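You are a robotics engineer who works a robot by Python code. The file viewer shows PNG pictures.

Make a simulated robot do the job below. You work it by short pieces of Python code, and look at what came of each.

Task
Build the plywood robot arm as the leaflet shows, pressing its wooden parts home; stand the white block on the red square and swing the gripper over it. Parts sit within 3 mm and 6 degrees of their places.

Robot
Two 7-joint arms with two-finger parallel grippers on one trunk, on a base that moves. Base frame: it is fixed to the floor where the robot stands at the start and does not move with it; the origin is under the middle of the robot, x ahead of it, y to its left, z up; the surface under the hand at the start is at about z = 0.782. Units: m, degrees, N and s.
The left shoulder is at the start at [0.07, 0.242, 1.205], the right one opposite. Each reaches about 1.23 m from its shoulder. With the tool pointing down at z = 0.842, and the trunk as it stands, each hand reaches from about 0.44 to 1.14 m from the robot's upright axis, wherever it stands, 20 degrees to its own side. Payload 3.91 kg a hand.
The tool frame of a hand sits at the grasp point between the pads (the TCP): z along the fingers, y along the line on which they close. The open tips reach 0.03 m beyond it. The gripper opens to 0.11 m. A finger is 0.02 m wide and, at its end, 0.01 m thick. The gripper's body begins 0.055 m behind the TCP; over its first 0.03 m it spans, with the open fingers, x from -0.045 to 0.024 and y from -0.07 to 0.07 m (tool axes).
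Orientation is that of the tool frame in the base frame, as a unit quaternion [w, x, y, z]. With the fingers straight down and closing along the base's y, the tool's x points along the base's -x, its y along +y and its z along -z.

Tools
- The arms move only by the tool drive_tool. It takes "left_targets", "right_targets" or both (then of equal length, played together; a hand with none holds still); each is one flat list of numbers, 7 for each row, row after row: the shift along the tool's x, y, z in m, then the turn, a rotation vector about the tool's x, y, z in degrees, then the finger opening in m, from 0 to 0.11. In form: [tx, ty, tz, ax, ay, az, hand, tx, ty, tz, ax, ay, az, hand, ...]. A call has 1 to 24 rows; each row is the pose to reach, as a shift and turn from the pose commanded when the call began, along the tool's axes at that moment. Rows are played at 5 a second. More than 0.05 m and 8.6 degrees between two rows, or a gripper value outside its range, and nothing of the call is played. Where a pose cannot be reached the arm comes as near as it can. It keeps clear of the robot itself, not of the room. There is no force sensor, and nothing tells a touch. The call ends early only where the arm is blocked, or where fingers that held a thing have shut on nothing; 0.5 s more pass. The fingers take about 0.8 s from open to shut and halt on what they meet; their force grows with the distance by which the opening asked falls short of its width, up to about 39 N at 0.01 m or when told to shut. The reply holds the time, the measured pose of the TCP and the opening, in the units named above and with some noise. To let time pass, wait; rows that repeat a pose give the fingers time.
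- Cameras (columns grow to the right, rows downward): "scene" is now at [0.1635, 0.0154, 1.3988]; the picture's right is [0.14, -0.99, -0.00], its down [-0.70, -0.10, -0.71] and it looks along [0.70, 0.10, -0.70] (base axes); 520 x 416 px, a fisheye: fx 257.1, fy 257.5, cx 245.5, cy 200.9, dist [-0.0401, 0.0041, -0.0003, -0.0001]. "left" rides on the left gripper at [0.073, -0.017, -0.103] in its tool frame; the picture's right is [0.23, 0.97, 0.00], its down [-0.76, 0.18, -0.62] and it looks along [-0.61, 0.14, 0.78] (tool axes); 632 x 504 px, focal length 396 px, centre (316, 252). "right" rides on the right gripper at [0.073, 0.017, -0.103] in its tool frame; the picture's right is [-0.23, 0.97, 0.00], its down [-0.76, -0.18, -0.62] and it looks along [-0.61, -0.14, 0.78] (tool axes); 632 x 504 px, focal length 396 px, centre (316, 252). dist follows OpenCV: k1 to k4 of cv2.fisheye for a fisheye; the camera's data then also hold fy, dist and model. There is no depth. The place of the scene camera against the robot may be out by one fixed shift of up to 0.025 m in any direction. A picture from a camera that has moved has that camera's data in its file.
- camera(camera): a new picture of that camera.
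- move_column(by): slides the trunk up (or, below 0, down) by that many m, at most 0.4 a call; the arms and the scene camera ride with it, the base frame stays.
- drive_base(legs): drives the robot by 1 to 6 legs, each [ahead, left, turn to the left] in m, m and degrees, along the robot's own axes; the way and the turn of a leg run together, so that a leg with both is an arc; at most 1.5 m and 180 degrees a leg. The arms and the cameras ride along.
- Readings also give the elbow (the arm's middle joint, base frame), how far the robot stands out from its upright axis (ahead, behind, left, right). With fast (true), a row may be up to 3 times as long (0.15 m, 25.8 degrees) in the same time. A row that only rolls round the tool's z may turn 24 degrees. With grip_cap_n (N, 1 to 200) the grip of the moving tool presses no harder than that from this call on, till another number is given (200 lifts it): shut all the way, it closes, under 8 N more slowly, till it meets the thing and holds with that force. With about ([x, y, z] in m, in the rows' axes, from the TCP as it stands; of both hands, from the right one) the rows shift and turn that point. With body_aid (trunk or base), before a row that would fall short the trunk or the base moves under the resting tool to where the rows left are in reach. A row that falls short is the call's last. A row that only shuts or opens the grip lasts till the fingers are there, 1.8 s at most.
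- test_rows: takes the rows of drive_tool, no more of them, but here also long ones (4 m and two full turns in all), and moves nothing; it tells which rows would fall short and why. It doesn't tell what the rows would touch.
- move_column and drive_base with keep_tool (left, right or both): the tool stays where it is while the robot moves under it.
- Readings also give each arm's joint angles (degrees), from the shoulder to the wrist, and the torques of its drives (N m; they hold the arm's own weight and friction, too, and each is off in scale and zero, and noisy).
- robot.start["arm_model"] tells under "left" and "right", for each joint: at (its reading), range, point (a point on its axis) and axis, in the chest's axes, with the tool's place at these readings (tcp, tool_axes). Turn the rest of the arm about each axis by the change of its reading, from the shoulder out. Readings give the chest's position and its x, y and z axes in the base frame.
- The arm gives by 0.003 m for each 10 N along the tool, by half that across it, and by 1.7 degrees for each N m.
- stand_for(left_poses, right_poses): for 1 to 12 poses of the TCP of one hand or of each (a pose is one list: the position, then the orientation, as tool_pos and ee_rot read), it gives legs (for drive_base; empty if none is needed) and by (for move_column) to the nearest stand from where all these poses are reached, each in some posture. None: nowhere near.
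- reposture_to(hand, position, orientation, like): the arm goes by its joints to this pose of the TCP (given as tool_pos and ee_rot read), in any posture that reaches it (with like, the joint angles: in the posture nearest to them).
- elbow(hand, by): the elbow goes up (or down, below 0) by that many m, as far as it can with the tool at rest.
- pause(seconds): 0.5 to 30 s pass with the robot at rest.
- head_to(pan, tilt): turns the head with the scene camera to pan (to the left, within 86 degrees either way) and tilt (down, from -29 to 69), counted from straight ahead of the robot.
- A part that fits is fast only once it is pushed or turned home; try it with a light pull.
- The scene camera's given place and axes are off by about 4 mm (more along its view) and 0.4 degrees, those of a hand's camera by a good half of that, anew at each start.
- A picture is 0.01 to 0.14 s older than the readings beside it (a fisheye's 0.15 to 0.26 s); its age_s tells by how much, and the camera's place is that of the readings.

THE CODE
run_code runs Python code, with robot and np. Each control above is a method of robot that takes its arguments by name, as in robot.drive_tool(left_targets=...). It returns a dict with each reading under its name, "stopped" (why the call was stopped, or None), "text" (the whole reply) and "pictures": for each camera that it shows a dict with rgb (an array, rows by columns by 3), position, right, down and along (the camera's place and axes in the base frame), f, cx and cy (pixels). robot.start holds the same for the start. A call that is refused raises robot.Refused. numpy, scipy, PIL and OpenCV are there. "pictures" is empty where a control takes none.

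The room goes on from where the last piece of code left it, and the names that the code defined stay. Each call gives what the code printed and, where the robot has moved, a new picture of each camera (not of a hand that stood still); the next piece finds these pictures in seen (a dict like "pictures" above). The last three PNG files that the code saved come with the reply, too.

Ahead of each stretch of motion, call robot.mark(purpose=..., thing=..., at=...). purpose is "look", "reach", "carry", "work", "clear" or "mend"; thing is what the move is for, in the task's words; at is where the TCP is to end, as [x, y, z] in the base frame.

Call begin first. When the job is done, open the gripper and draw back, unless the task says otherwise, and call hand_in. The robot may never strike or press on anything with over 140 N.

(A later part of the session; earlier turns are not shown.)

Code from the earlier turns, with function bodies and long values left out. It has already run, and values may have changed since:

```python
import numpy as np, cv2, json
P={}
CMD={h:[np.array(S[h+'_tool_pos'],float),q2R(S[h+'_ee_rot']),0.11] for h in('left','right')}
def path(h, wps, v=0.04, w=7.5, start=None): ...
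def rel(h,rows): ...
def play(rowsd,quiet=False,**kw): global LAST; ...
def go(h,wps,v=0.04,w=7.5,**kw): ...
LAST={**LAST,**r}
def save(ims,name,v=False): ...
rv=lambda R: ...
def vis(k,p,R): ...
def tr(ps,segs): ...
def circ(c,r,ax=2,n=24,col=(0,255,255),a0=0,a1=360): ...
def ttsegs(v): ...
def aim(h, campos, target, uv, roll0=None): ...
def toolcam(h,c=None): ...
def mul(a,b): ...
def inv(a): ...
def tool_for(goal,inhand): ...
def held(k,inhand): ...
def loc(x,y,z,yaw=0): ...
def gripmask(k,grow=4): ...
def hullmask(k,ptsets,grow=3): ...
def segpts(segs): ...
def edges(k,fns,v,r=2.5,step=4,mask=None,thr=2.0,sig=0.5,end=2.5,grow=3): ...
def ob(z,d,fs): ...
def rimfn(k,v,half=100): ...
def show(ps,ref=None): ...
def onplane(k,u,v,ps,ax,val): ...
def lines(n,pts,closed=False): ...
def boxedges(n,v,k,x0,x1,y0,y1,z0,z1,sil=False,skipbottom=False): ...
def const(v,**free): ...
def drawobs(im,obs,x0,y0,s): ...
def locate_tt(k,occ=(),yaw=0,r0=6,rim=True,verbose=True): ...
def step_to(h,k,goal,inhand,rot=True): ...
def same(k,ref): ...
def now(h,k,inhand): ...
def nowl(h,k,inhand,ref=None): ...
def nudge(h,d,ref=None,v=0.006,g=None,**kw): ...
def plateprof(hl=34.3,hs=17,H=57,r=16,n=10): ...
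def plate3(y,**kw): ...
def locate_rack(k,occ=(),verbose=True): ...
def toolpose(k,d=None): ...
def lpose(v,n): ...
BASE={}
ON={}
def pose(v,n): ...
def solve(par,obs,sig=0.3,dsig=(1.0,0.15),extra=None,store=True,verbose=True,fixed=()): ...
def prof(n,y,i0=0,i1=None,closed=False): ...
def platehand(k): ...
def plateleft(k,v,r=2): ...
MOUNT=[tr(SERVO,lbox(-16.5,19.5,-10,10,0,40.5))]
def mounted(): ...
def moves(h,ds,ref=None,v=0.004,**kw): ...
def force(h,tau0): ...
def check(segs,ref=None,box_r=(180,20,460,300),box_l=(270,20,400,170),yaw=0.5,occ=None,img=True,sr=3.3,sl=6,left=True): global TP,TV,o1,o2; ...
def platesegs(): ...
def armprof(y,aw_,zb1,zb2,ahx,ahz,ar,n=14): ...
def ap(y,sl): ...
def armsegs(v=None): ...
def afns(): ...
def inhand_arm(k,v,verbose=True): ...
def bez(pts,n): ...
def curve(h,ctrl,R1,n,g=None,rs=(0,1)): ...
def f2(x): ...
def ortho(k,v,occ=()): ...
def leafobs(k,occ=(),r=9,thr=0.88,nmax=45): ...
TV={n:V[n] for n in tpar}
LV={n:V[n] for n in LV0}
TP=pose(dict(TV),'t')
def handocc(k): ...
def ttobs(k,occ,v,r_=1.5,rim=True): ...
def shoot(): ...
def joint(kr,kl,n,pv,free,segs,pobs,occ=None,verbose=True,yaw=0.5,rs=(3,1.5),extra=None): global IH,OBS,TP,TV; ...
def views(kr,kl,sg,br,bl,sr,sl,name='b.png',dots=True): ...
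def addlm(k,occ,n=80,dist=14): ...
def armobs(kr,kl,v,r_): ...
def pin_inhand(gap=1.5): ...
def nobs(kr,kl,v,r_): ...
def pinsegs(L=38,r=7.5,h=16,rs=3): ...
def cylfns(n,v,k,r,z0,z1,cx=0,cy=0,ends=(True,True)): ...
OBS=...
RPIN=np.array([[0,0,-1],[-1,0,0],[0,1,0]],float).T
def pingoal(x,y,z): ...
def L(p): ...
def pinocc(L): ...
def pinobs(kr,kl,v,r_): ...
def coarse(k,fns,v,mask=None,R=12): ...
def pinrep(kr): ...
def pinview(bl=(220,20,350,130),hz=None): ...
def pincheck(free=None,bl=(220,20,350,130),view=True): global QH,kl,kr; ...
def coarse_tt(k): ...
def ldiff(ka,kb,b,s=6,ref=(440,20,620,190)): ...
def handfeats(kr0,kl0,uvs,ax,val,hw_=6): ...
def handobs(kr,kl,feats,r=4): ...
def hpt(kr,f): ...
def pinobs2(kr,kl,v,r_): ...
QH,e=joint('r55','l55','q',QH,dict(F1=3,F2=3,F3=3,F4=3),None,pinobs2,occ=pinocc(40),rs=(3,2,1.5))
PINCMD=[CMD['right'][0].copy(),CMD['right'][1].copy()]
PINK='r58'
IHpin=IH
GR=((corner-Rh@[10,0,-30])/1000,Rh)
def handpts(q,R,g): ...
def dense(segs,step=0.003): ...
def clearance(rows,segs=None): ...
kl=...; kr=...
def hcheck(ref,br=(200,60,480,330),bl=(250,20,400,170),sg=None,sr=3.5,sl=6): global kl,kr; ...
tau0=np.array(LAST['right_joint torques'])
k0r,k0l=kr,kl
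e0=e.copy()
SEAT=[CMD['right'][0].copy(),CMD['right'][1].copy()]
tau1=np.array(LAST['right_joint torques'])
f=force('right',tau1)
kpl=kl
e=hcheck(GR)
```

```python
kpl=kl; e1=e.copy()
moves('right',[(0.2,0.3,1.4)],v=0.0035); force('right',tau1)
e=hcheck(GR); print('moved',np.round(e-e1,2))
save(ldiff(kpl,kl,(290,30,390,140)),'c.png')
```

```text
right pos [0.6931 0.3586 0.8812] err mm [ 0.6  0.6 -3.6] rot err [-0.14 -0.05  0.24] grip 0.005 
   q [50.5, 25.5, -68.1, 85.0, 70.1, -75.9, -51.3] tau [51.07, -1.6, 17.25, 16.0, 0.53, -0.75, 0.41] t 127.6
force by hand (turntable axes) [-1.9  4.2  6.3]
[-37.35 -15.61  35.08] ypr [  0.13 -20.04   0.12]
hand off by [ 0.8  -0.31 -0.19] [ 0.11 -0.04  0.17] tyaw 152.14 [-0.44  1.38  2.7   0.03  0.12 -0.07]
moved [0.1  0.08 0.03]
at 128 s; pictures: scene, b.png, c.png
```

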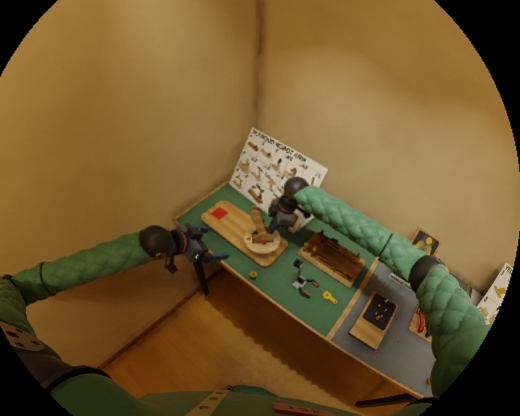

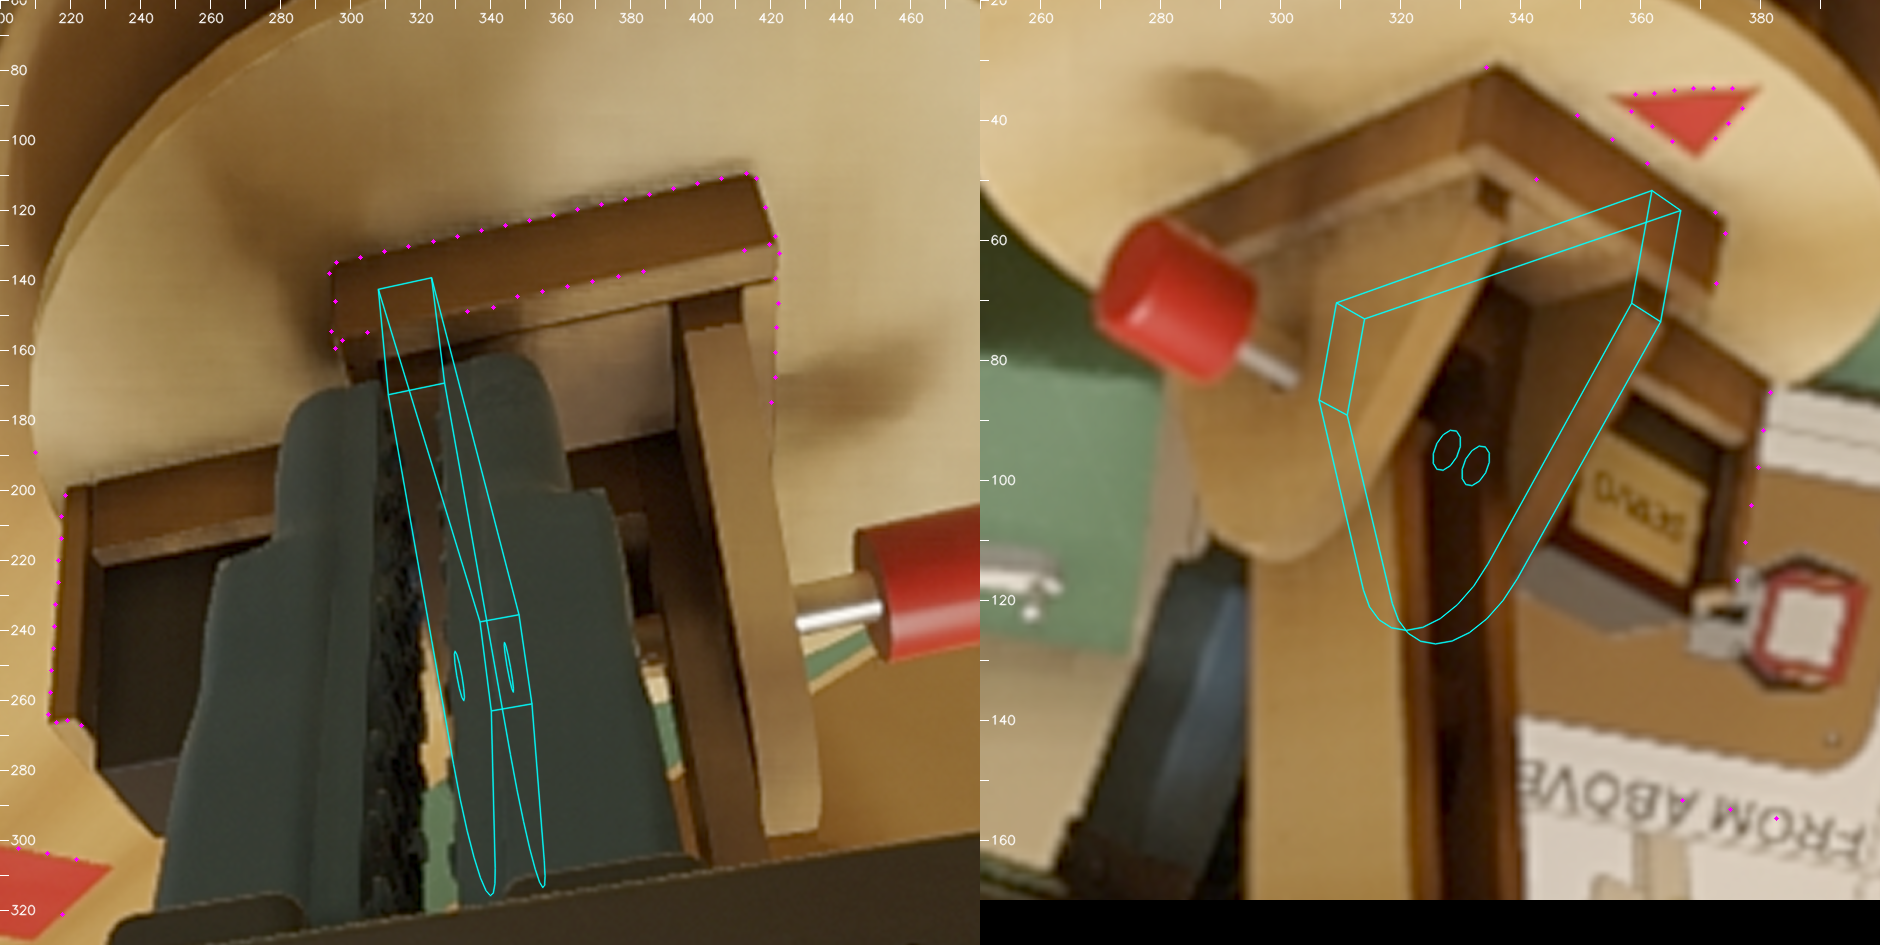

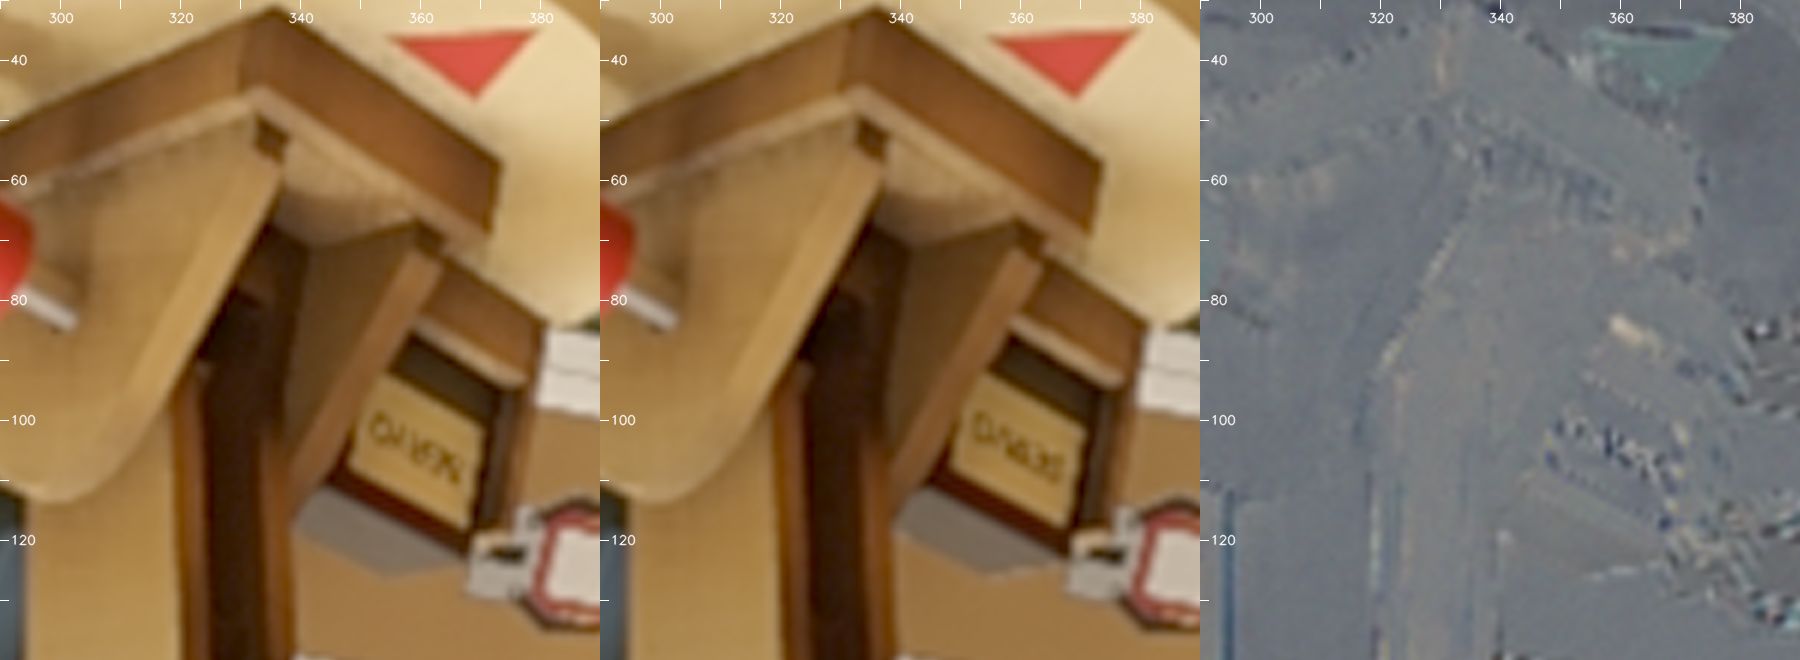

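```python
robot.mark(purpose='clear',thing='rear side plate',at=[float(x) for x in CMD['right'][0]])
c=CMD['right'][0]+TP[1]@np.array([0.2,-0.2,-2])/1000
play({'right':[(c,CMD['right'][1],0.0),(c,CMD['right'][1],0.016)]})
e=hcheck(GR)
save(ldiff('l60',kl,(290,30,390,140)),'c.png')
print([ (k,round(P[k].get('t',0),1) if 't' in P[k] else None) for k in P if k.startswith('l5')]); print(P['l58'].keys())
```

```text
right pos [0.6922 0.3576 0.8822] err mm [-0.2 -0.6 -0.6] rot err [-0.17 -0.02 -0.01] grip 0.0159 
   q [50.5, 25.6, -68.1, 85.2, 70.1, -76.0, -51.0] tau [48.9, -2.97, 14.91, 14.36, -0.05, -0.21, 0.57] t 128.6
[-37.52 -14.29  36.73] ypr [  0.02 -20.01   0.13]
hand off by [0.64 1.01 1.45] [ 0.12 -0.01  0.07] tyaw 152.03 [-0.39 -0.32  1.01  0.12  0.07 -0.17]
[('l5', None), ('l50', None), ('l51', None), ('l52', None), ('l53', None), ('l54', None), ('l55', None), ('l56', None), ('l57', None), ('l58', None), ('l59', None)]
dict_keys(['position', 'right', 'down', 'along', 'f', 'cx', 'cy', 'age_s', 'rgb', 'spread', 'cmd', 'cam', 'meas', 'grip', 'delta'])
at 129 s; pictures: scene, right, b.png, c.png
```

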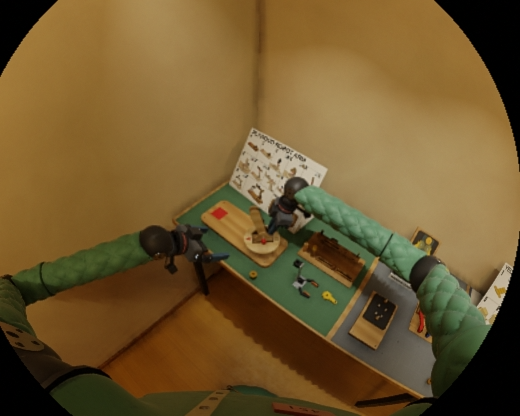

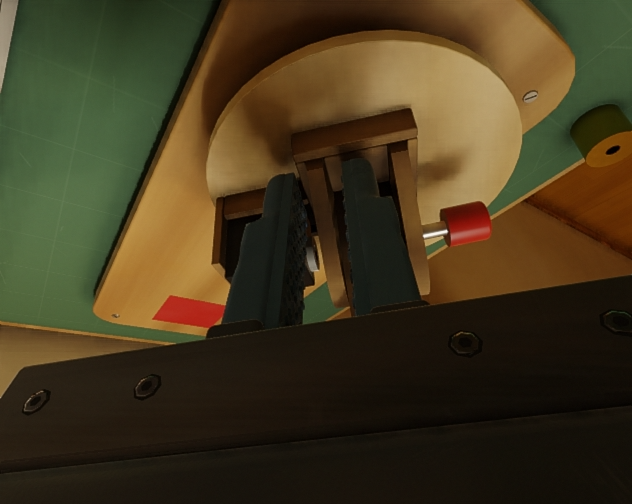

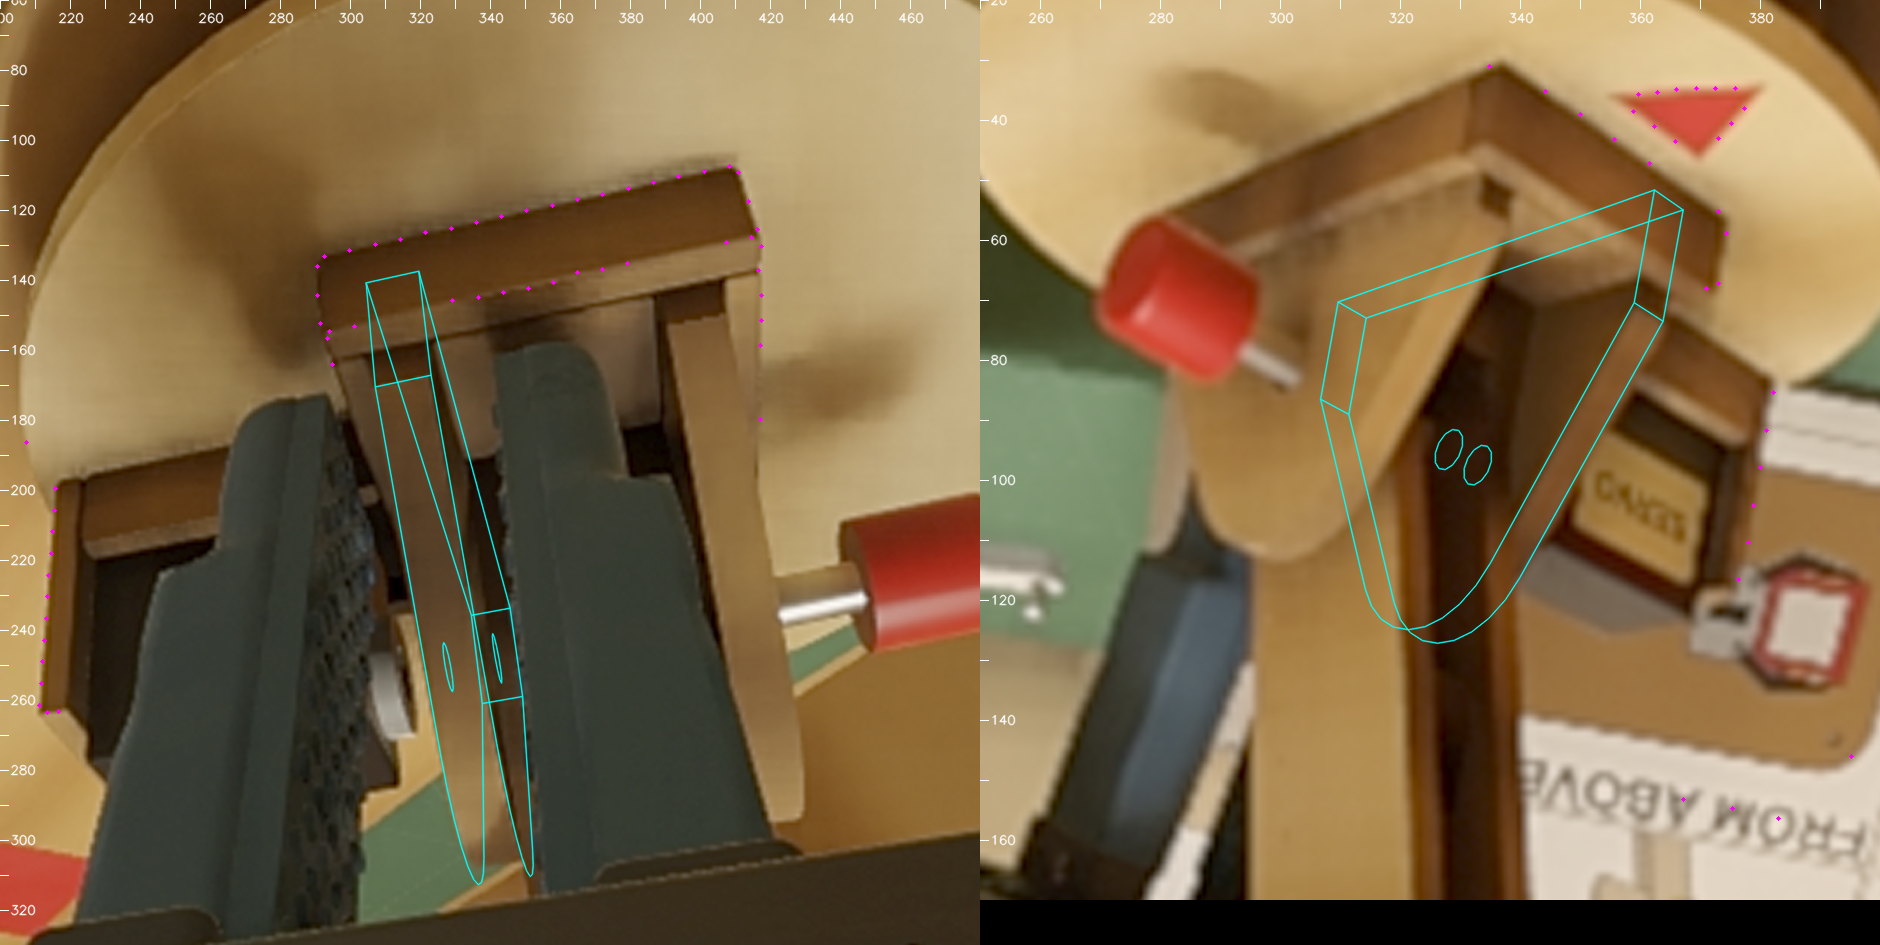

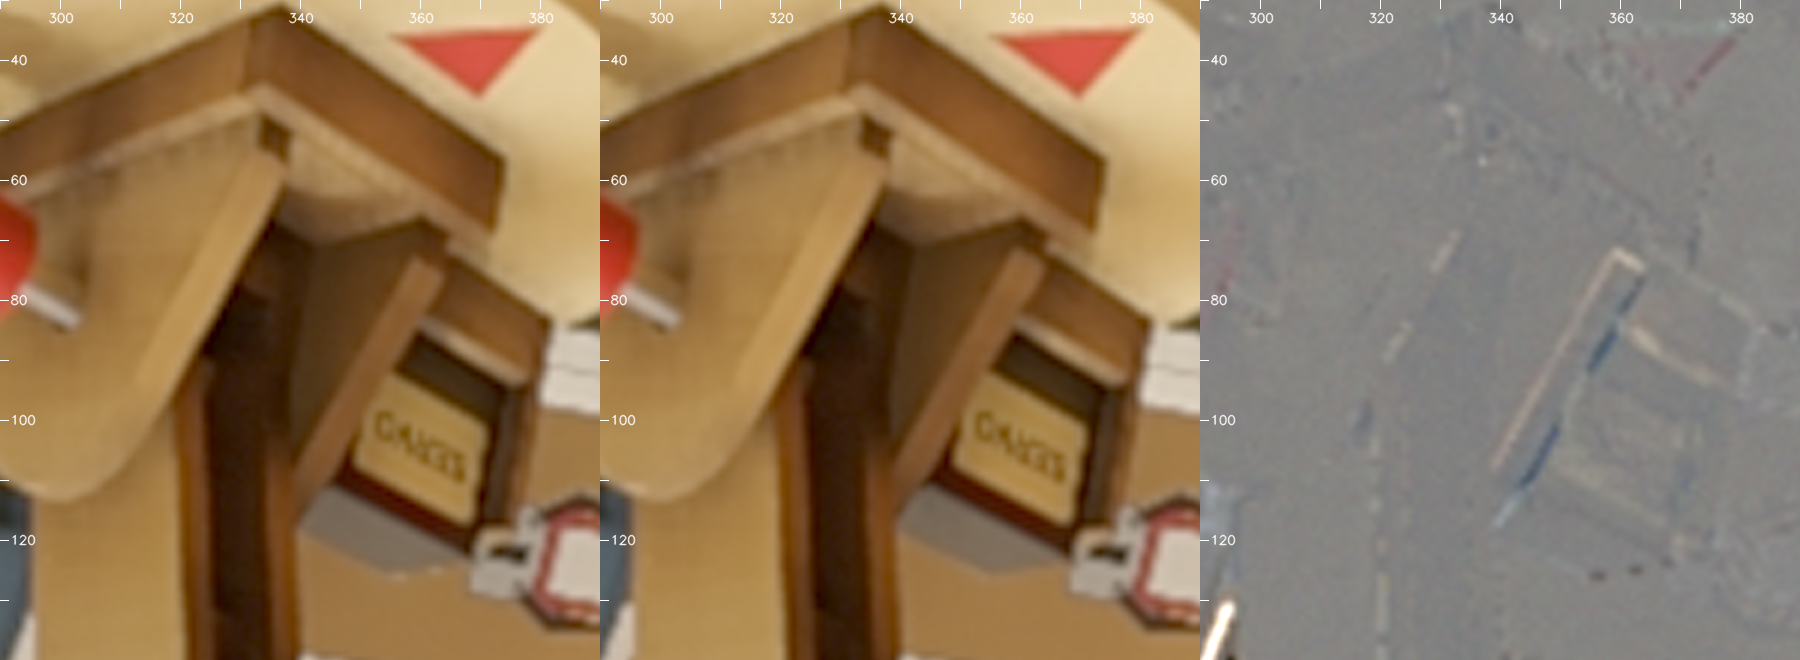

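```python
KHOME=kl
save(ldiff('l50',kl,(260,20,400,260),s=4),'a.png')
save(ldiff('l49',kl,(260,20,400,260),s=4),'b.png')
```

```text
at 129 s; pictures: a.png, b.png
```

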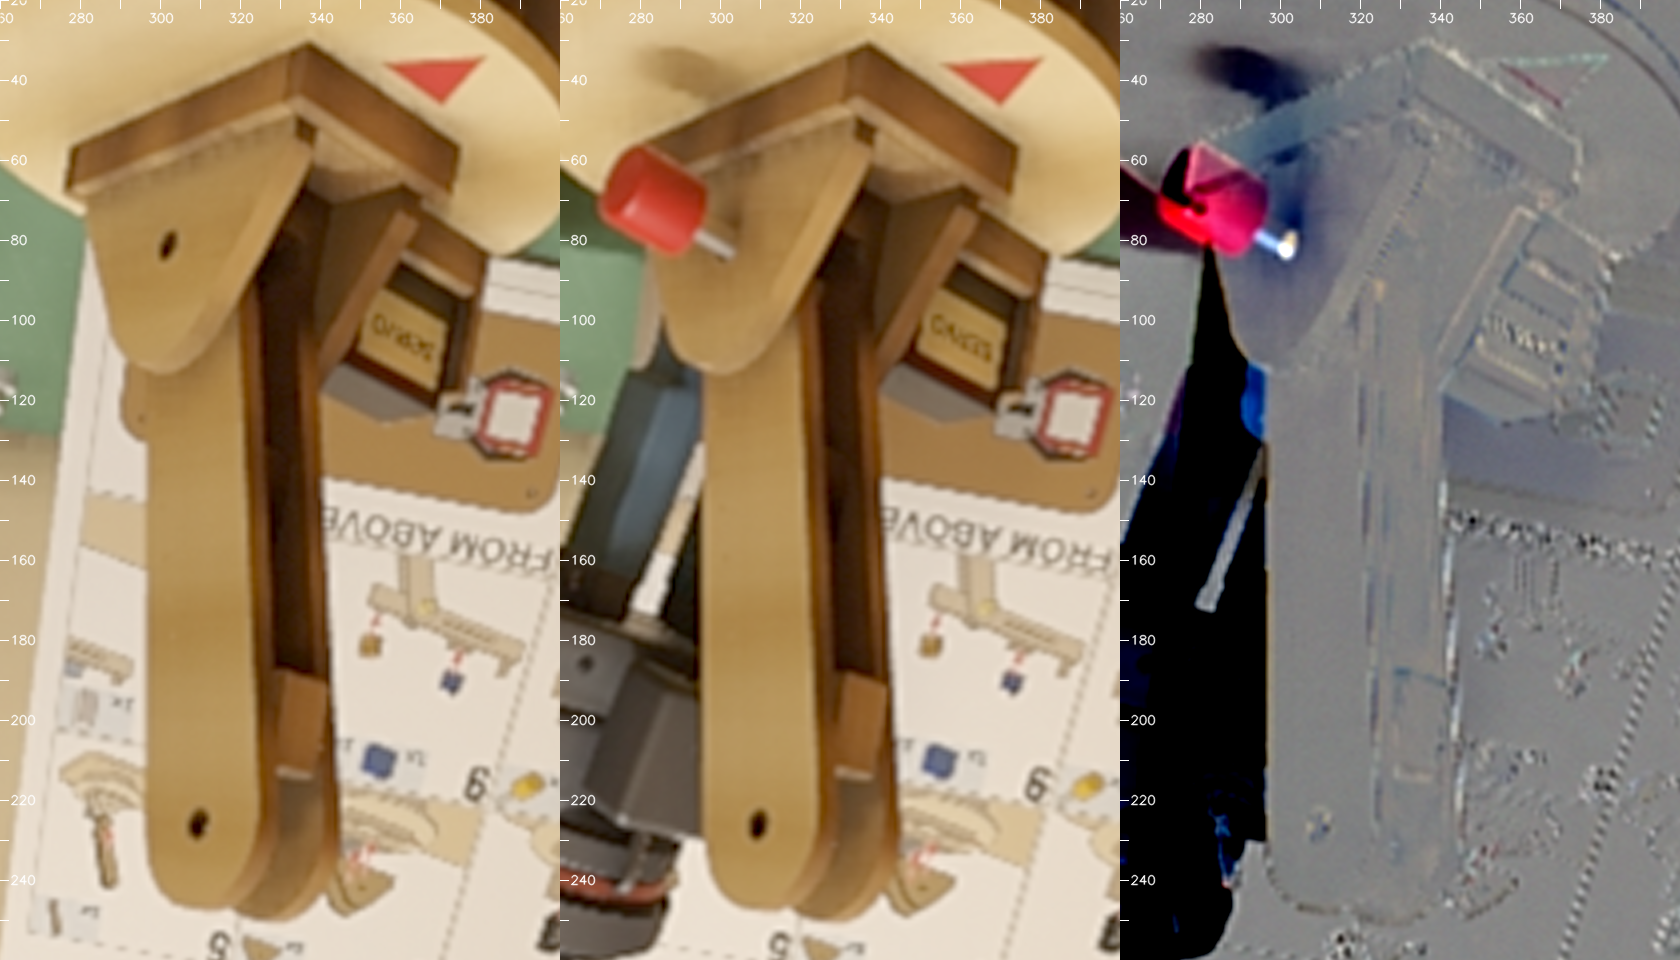

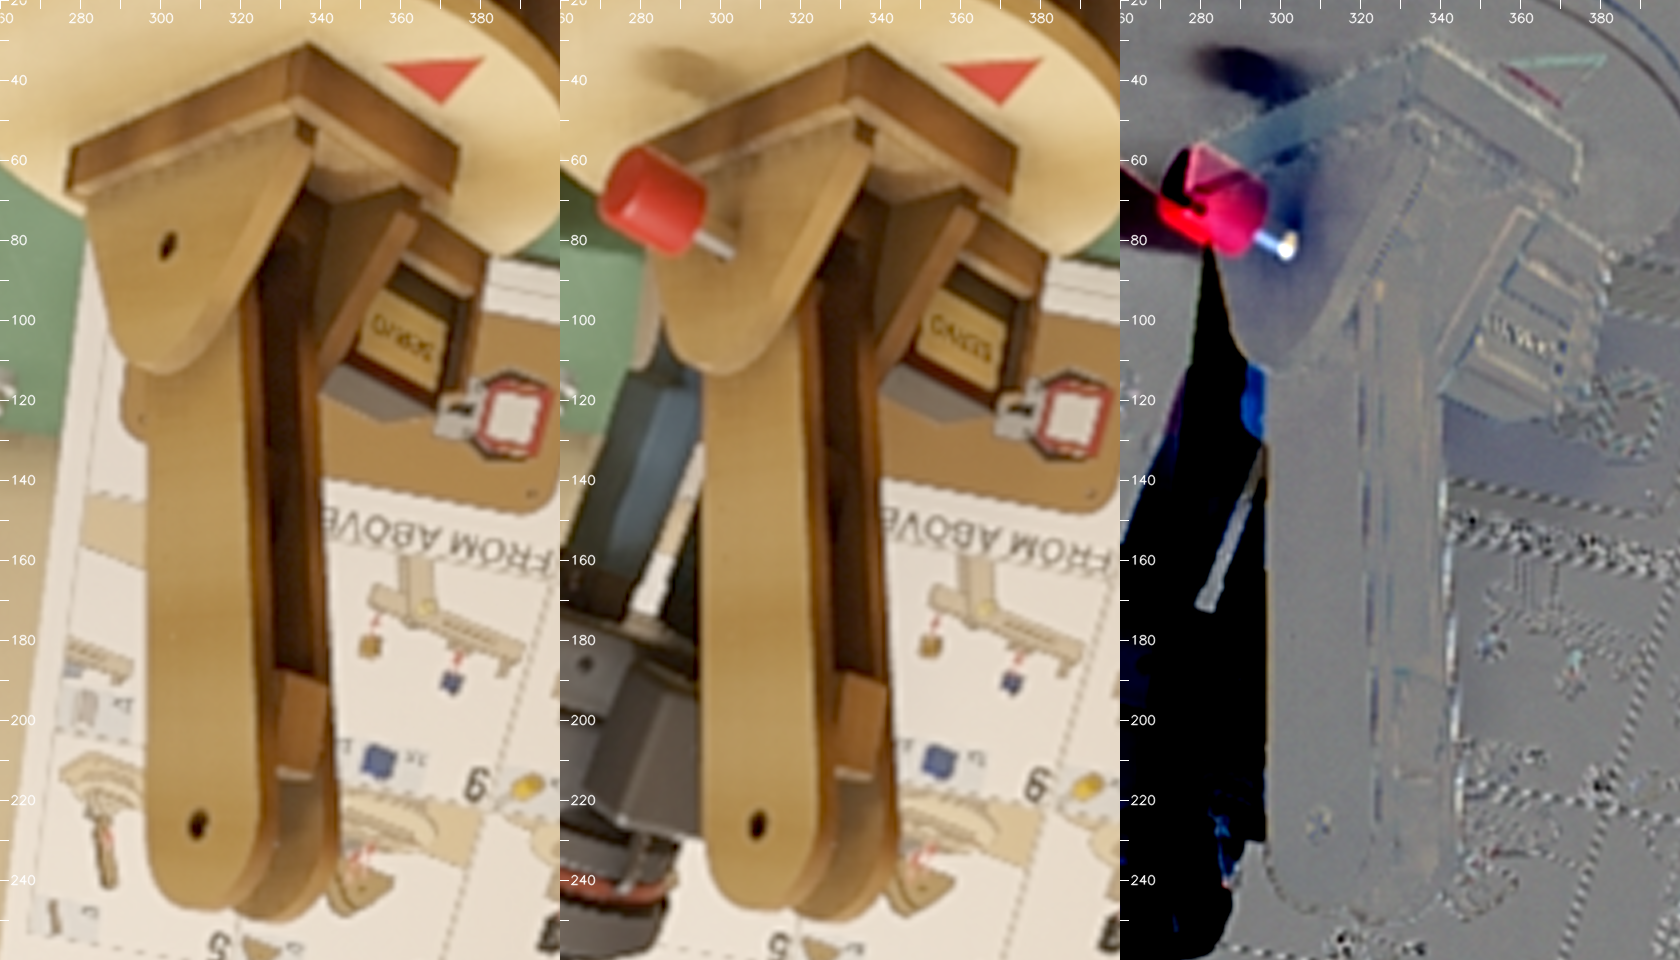

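```python
print(RPIN, ON, BASE.keys(), kr)
ON['w']='t'; BASE['w']=RPIN
WV=dict(wx=0,wy=30,wz=17.8,wyaw=0,wrx=0,wry=0,qr=7.8,qh=15.2,qs=3.0)
v={**TV,**LV,**WV}; base=list(OBS)
for r_ in(3,1.5):
    ps=pose(dict(v),'w'); head=[segpts(tr(ps,pinsegs(0,7.8)))]; o=[]
    for k in(kr,kl):
        o+=edges(k,cylfns('w',v,k,'qs',-10,0,ends=(False,False)),dict(v),r=min(r_,2),step=2,thr=4,sig=0.3,end=1,mask=hullmask(k,head,1))+edges(k,cylfns('w',v,k,'qr',0,'qh'),dict(v),r=r_,step=3,thr=5,sig=0.3,end=3)
    OBS=base+o
    v=solve({**const(TV,tyaw=0.2),**const(LV),**const(WV,wx=1,wy=2,wz=1,wrx=3,wry=3,qr=0.2,qh=0.3,qs=0.1)},OBS)
WV={k:v[k] for k in WV}; p,R=lpose(WV,'w'); print(p*1000,p*1000-R[:,2]*40)
views(kr,kl,tr(pose(dict(v),'w'),pinsegs(40,7.8,15.2)),(400,180,510,270),(260,45,320,95),9,14)
```

```text
[[ 0. -1.  0.]
 [ 0.  0.  1.]
 [-1.  0.  0.]] {} dict_keys(['a', 'L', 'q']) r67
tyaw=152.03±0.08, wx=-0.62±0.15, wy=30.12±0.09, wz=17.67±0.09, wrx=0.19±0.56, wry=1.83±0.36, qr=7.89±0.03, qh=15.16±0.10, qs=2.97±0.04 | n 237 rms px 0.31
  large: 2 [(39, 'r67', 293.6, 156.7, [-1.3]), (206, 'r67', 489.2, 226.8, [1.4])]
   l67 [-0.65 -0.04  1.97  0.04  0.04  0.12]
   r67 [-0.38 -0.31  1.01  0.12  0.07 -0.16]
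tyaw=152.03±0.08, wx=-0.59±0.15, wy=30.15±0.09, wz=17.65±0.09, wrx=0.01±0.55, wry=1.65±0.38, qr=7.90±0.03, qh=15.12±0.10, qs=2.97±0.06 | n 237 rms px 0.29
  large: 1 [(39, 'r67', 293.6, 156.7, [-1.3])]
   l67 [-0.63 -0.06  1.94  0.05  0.04  0.12]
   r67 [-0.37 -0.31  1.01  0.12  0.07 -0.16]
[-0.5939 30.1451 17.6548] [-0.6043 -9.8382 18.8093]
at 129 s; pictures: b.png
```

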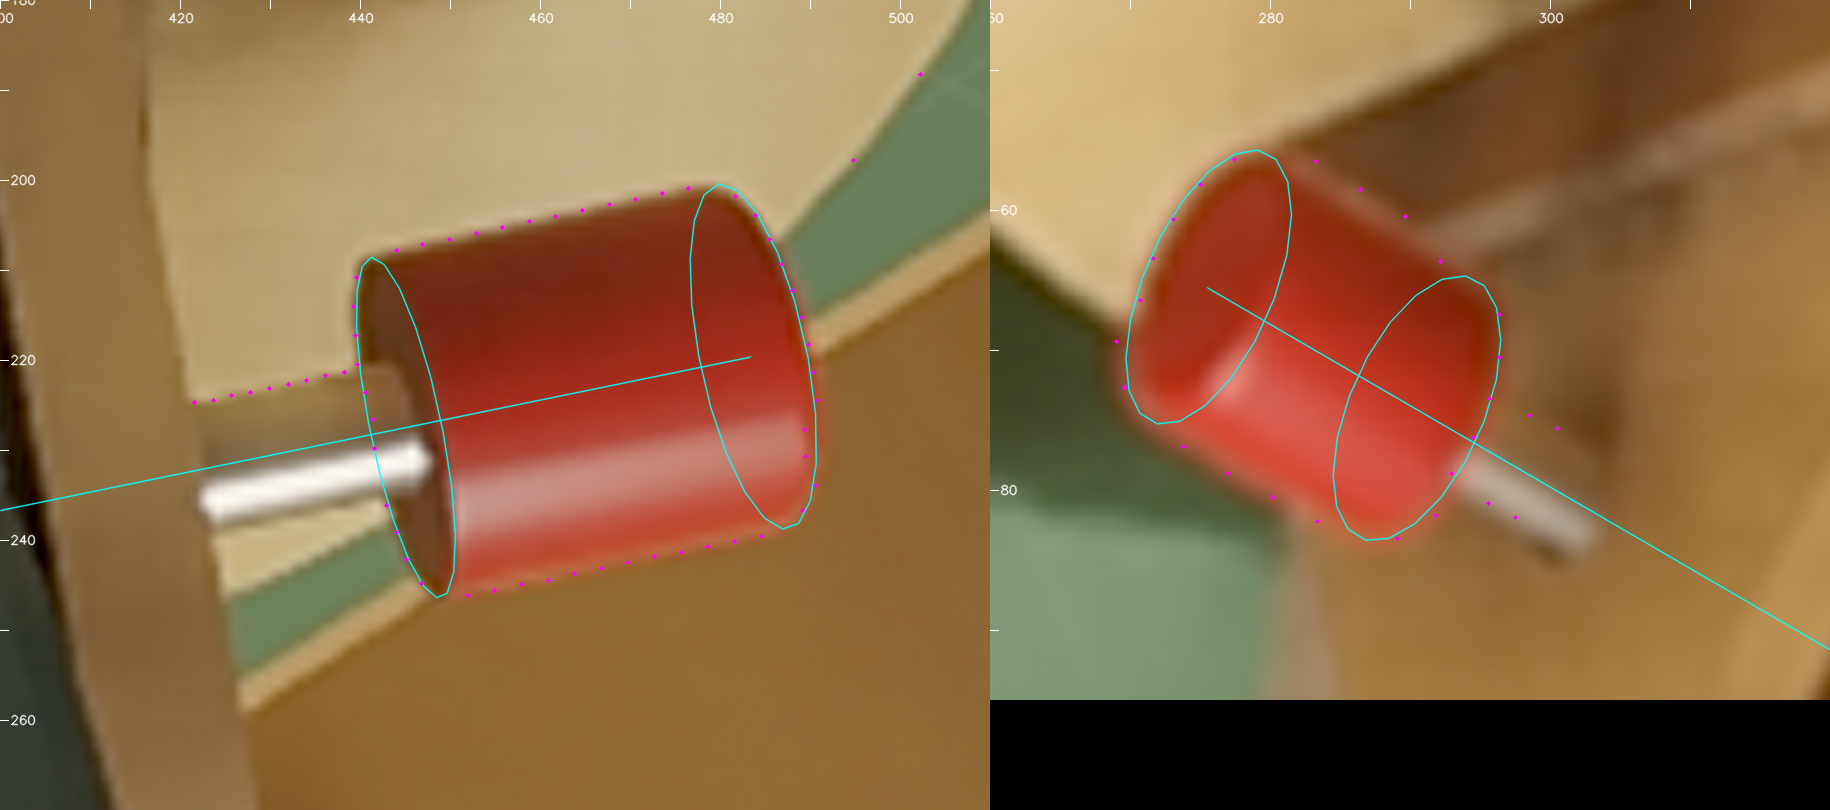

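```python
REST=lpose({**WV,'wx':-0.3,'wrx':0},'w')
pc,Rc_=vis(PINK,*tool_for(mul(TP,REST),IHpin))
print(np.round(TP[1].T@(pc-PINCMD[0])*1000,2), rv(Rc_@PINCMD[1].T))
c,R,g=CMD['right']
rows=path('right',[(c-R[:,2]*0.03,None,None)],v=0.015)
sv=CMD['right']; CMD['right']=list(rows[-1])
W3=lambda x,y,z: TP[0]+TP[1]@np.array([x,y,z])/1000
rows+=curve('right',[W3(-100,0,90),W3(-70,95,85),pc+TP[1]@[0,.018,.028]],Rc_,13,g=0.03)
CMD['right']=list(rows[-1]); rows+=path('right',[(pc,None,None)],v=0.012); CMD['right']=sv
print(clearance(rows)); print([L(r[0]) for r in rows])
r=robot.test_rows(right_targets=rel('right',rows)); print(r['text'])
```

```text
[ 0.35  0.49 -1.02] [ 0.983  -0.2708 -0.5508]
[5, 15, 26, 34, 38, 27, 19, 24, 34, 36, 35, 28, 22, 20, 18, 9, 7, 6]
[array([-43., -16.,  51.]), array([-48., -16.,  65.]), array([-59., -11.,  70.]), array([-67.,  -3.,  74.]), array([-72.,   6.,  77.]), array([-74.,  16.,  80.]), array([-74.,  27.,  81.]), array([-72.,  38.,  81.]), array([-67.,  49.,  80.]), array([-61.,  59.,  78.]), array([-52.,  68.,  75.]), array([-42.,  75.,  72.]), array([-30.,  79.,  67.]), array([-16.,  81.,  61.]), array([-1., 79., 55.]), array([-1., 73., 46.]), array([-1., 67., 36.]), array([-1., 61., 27.])]
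every row is in reach
at 129 s; pictures: scene
```

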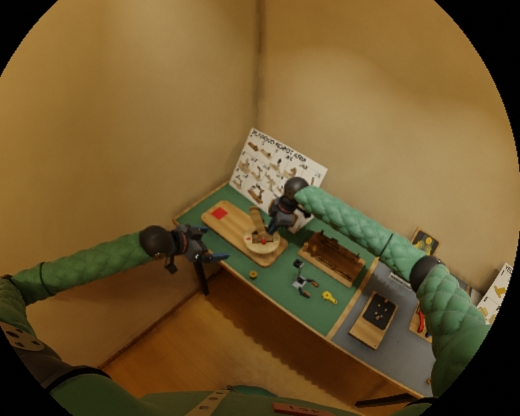

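```python
robot.mark(purpose='reach',thing='red pin',at=[float(x) for x in pc])
play({'right':rows})
tau0=np.array(LAST['right_joint torques'])
RESTM=MOUNT.pop()
QH0=dict(QH)
h,t=pincheck(free=dict(qx=2,qy=2,qz=2,qrx=1,qry=1)); print(QH)
```

```text
right pos [0.6238 0.3094 0.8719] err mm [ 0.4  1.4 -1.3] rot err [0.09 0.08 0.01] grip 0.0311 
   q [59.6, 29.7, -102.3, 107.6, -0.2, -68.5, -85.8] tau [42.25, -1.65, 14.72, 13.22, -0.91, -0.44, 0.66] t 132.5
[ 0.12 30.7  17.68] ypr [ -86.66   88.82 -176.46]
tyaw 152.28 [-0.04  0.3   0.84  0.27 -0.18  0.02]
head [ 0.12 30.7  17.68] tip [-0.02 -9.38 18.5 ] axis tilt x,z deg [ 0.21 -1.17]
{'qx': -12.386318338855158, 'qy': 0.4454298314888427, 'qz': -28.866815118986732, 'qyaw': 0.0, 'qrx': -0.5991228305648135, 'qry': -1.0811104117119077, 'qr': 7.8, 'qh': 15.217670754097059, 'qL': 40.0848660954037, 'qs': 2.9759869886035606, 'Hx': 0.022058496037864993, 'Hz': 17.95960027115549, 'Hr': 3.2809345210577012, 'F1': 8.725412891092539, 'F2': 8.335425283445888, 'F3': -10.863123584984208, 'F4': -29.116874666354622}
at 133 s; pictures: scene, right, b.png
```

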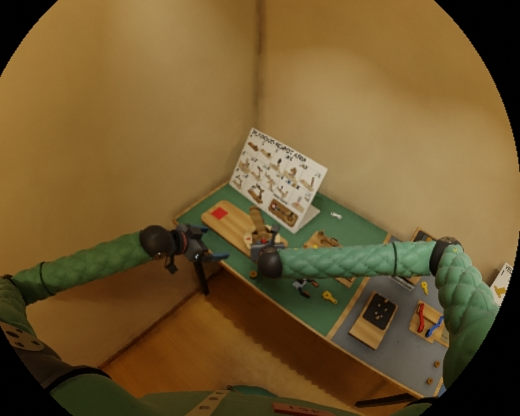

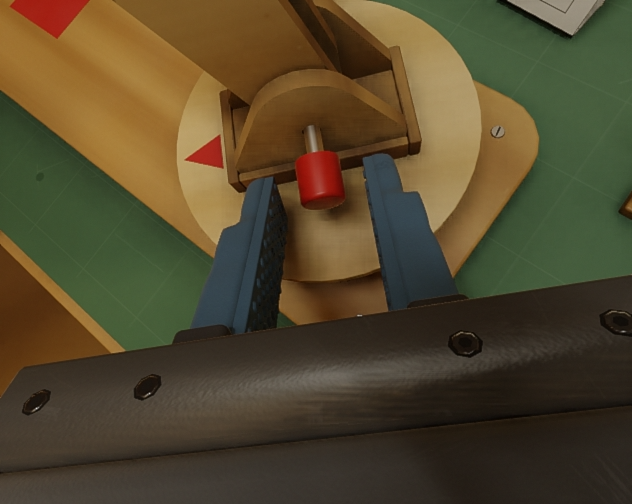

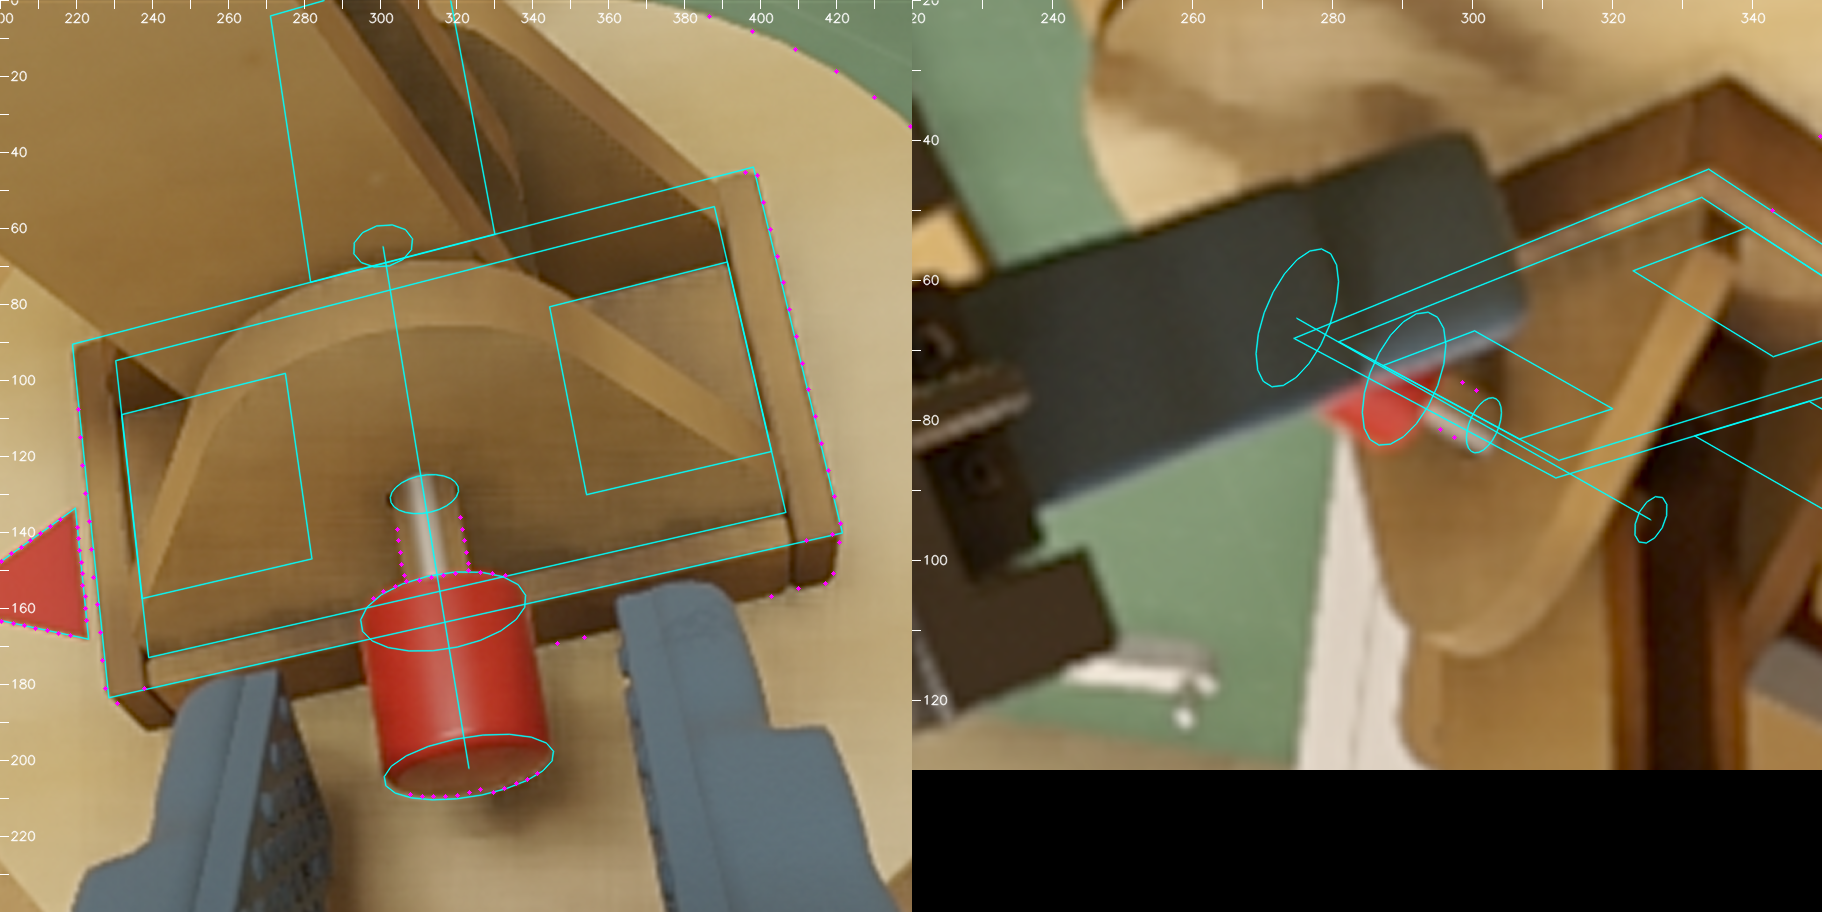

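```python
hrest=h.copy(); krest=kr
go('right',[(None,None,0.0)],grip_cap_n=3)
force('right',tau0)
h,t=pincheck(free=dict(qx=1,qy=1,qz=1,qrx=0.5,qry=0.5)); print(QH)
```

```text
right pos [0.6242 0.3103 0.872 ] err mm [ 0.8  2.3 -1.2] rot err [-0.31  0.14 -0.12] grip 0.0149 
   q [59.7, 29.7, -102.3, 107.6, 0.4, -68.6, -86.1] tau [41.92, -3.74, 15.05, 12.96, -1.02, -0.44, 0.62] t 134.4
force by hand (turntable axes) [ 0.6 -0.6  0.1]
[ 0.06 30.72 18.29] ypr [140.03  89.86  49.94]
tyaw 152.29 [-0.17  0.64  0.52  0.25 -0.16  0.02]
head [ 0.06 30.72 18.29] tip [ 0.13 -9.36 18.22] axis tilt x,z deg [-0.09  0.09]
{'qx': -12.589361210794971, 'qy': 0.1611077159701752, 'qz': -28.031555803698016, 'qyaw': 0.0, 'qrx': -0.9389351673148676, 'qry': -2.016408767729377, 'qr': 7.8, 'qh': 15.217670754097059, 'qL': 40.0848660954037, 'qs': 2.9759869886035606, 'Hx': 0.022058496037864993, 'Hz': 17.95960027115549, 'Hr': 3.2809345210577012, 'F1': 8.725412891092539, 'F2': 8.335425283445888, 'F3': -10.863123584984208, 'F4': -29.116874666354622}
at 134 s; pictures: scene, right, b.png
```

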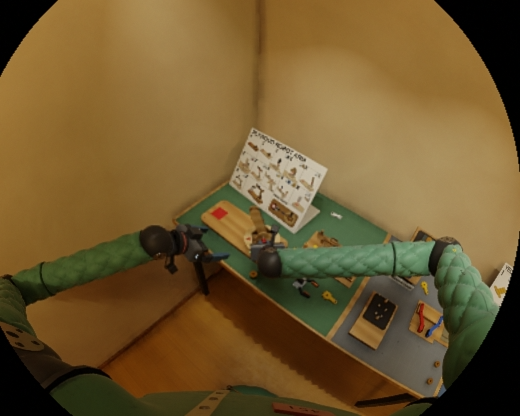

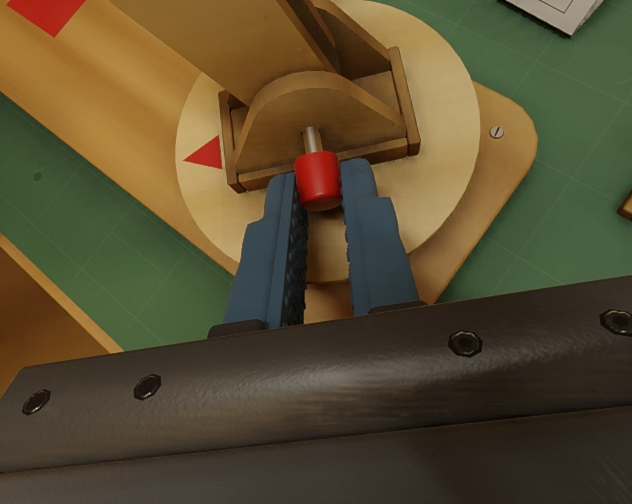

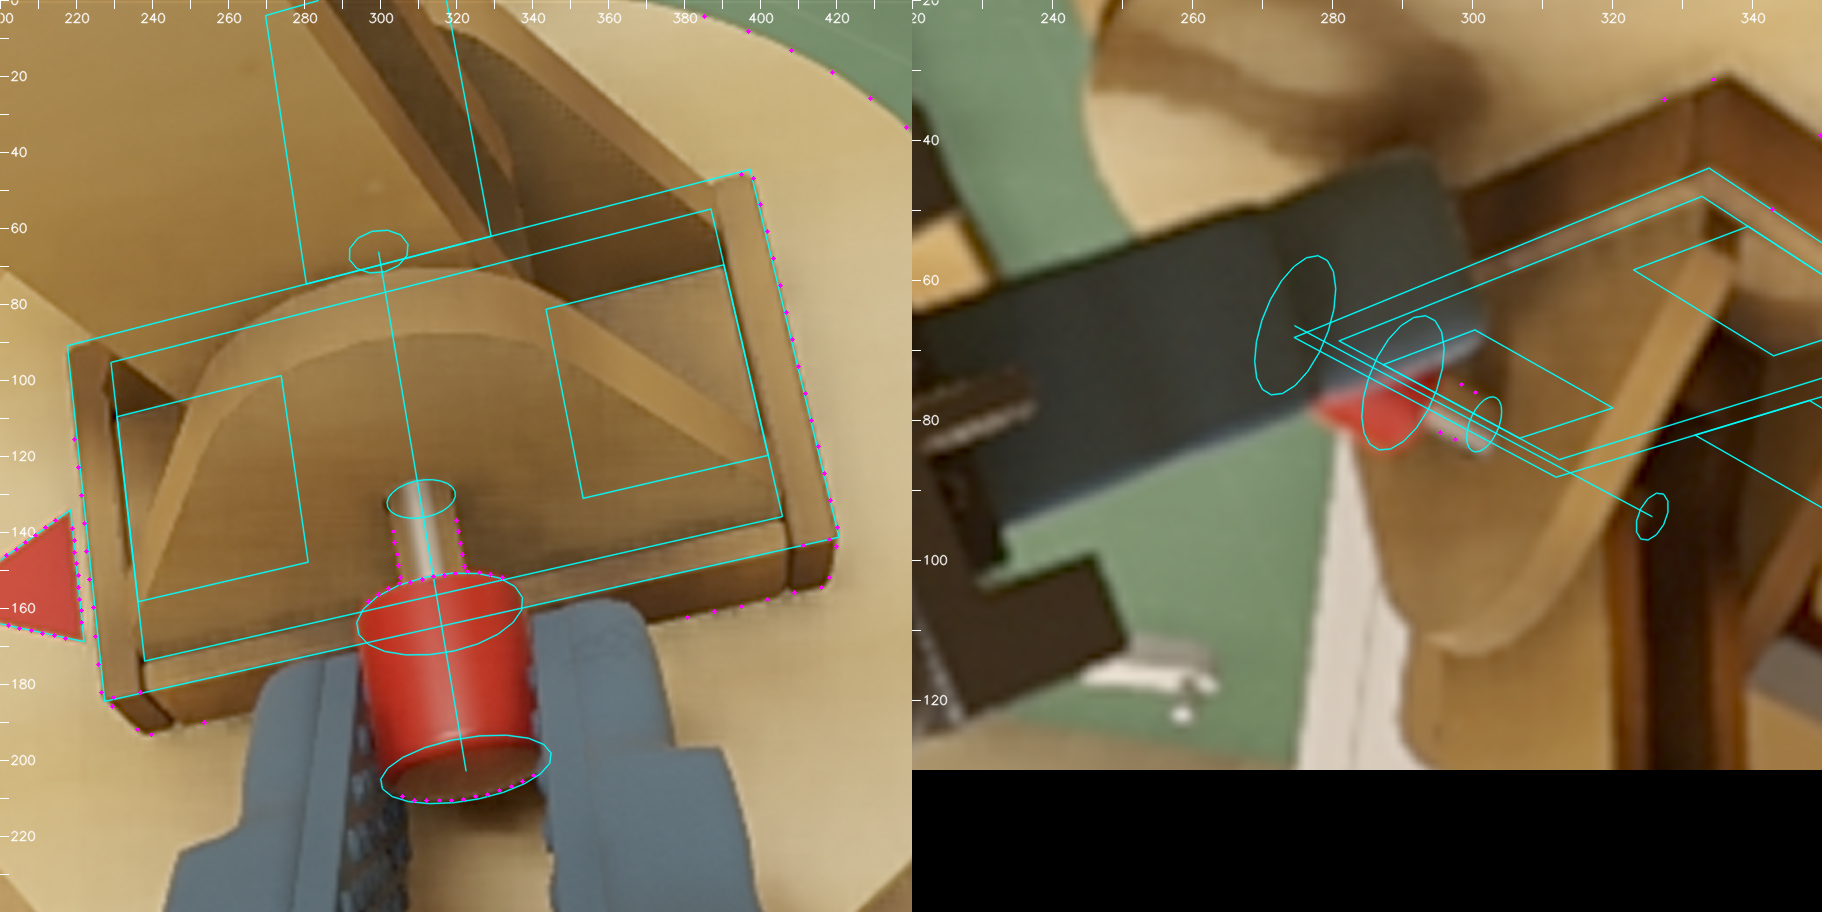

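```python
save(ldiff('l68',kl,(265,55,325,115),s=10),'a.png')
save(ldiff('l68',kl,(260,20,400,260),s=4),'c.png')
for k in('r68','r69'): show(held(k,loc(0,0,0)))
```

```text
[ 0.99 61.1  25.55] ypr [89.08 52.25 -0.14]
[ 0.68 60.55 25.66] ypr [89.29 51.93  0.18]
at 134 s; pictures: a.png, c.png
```

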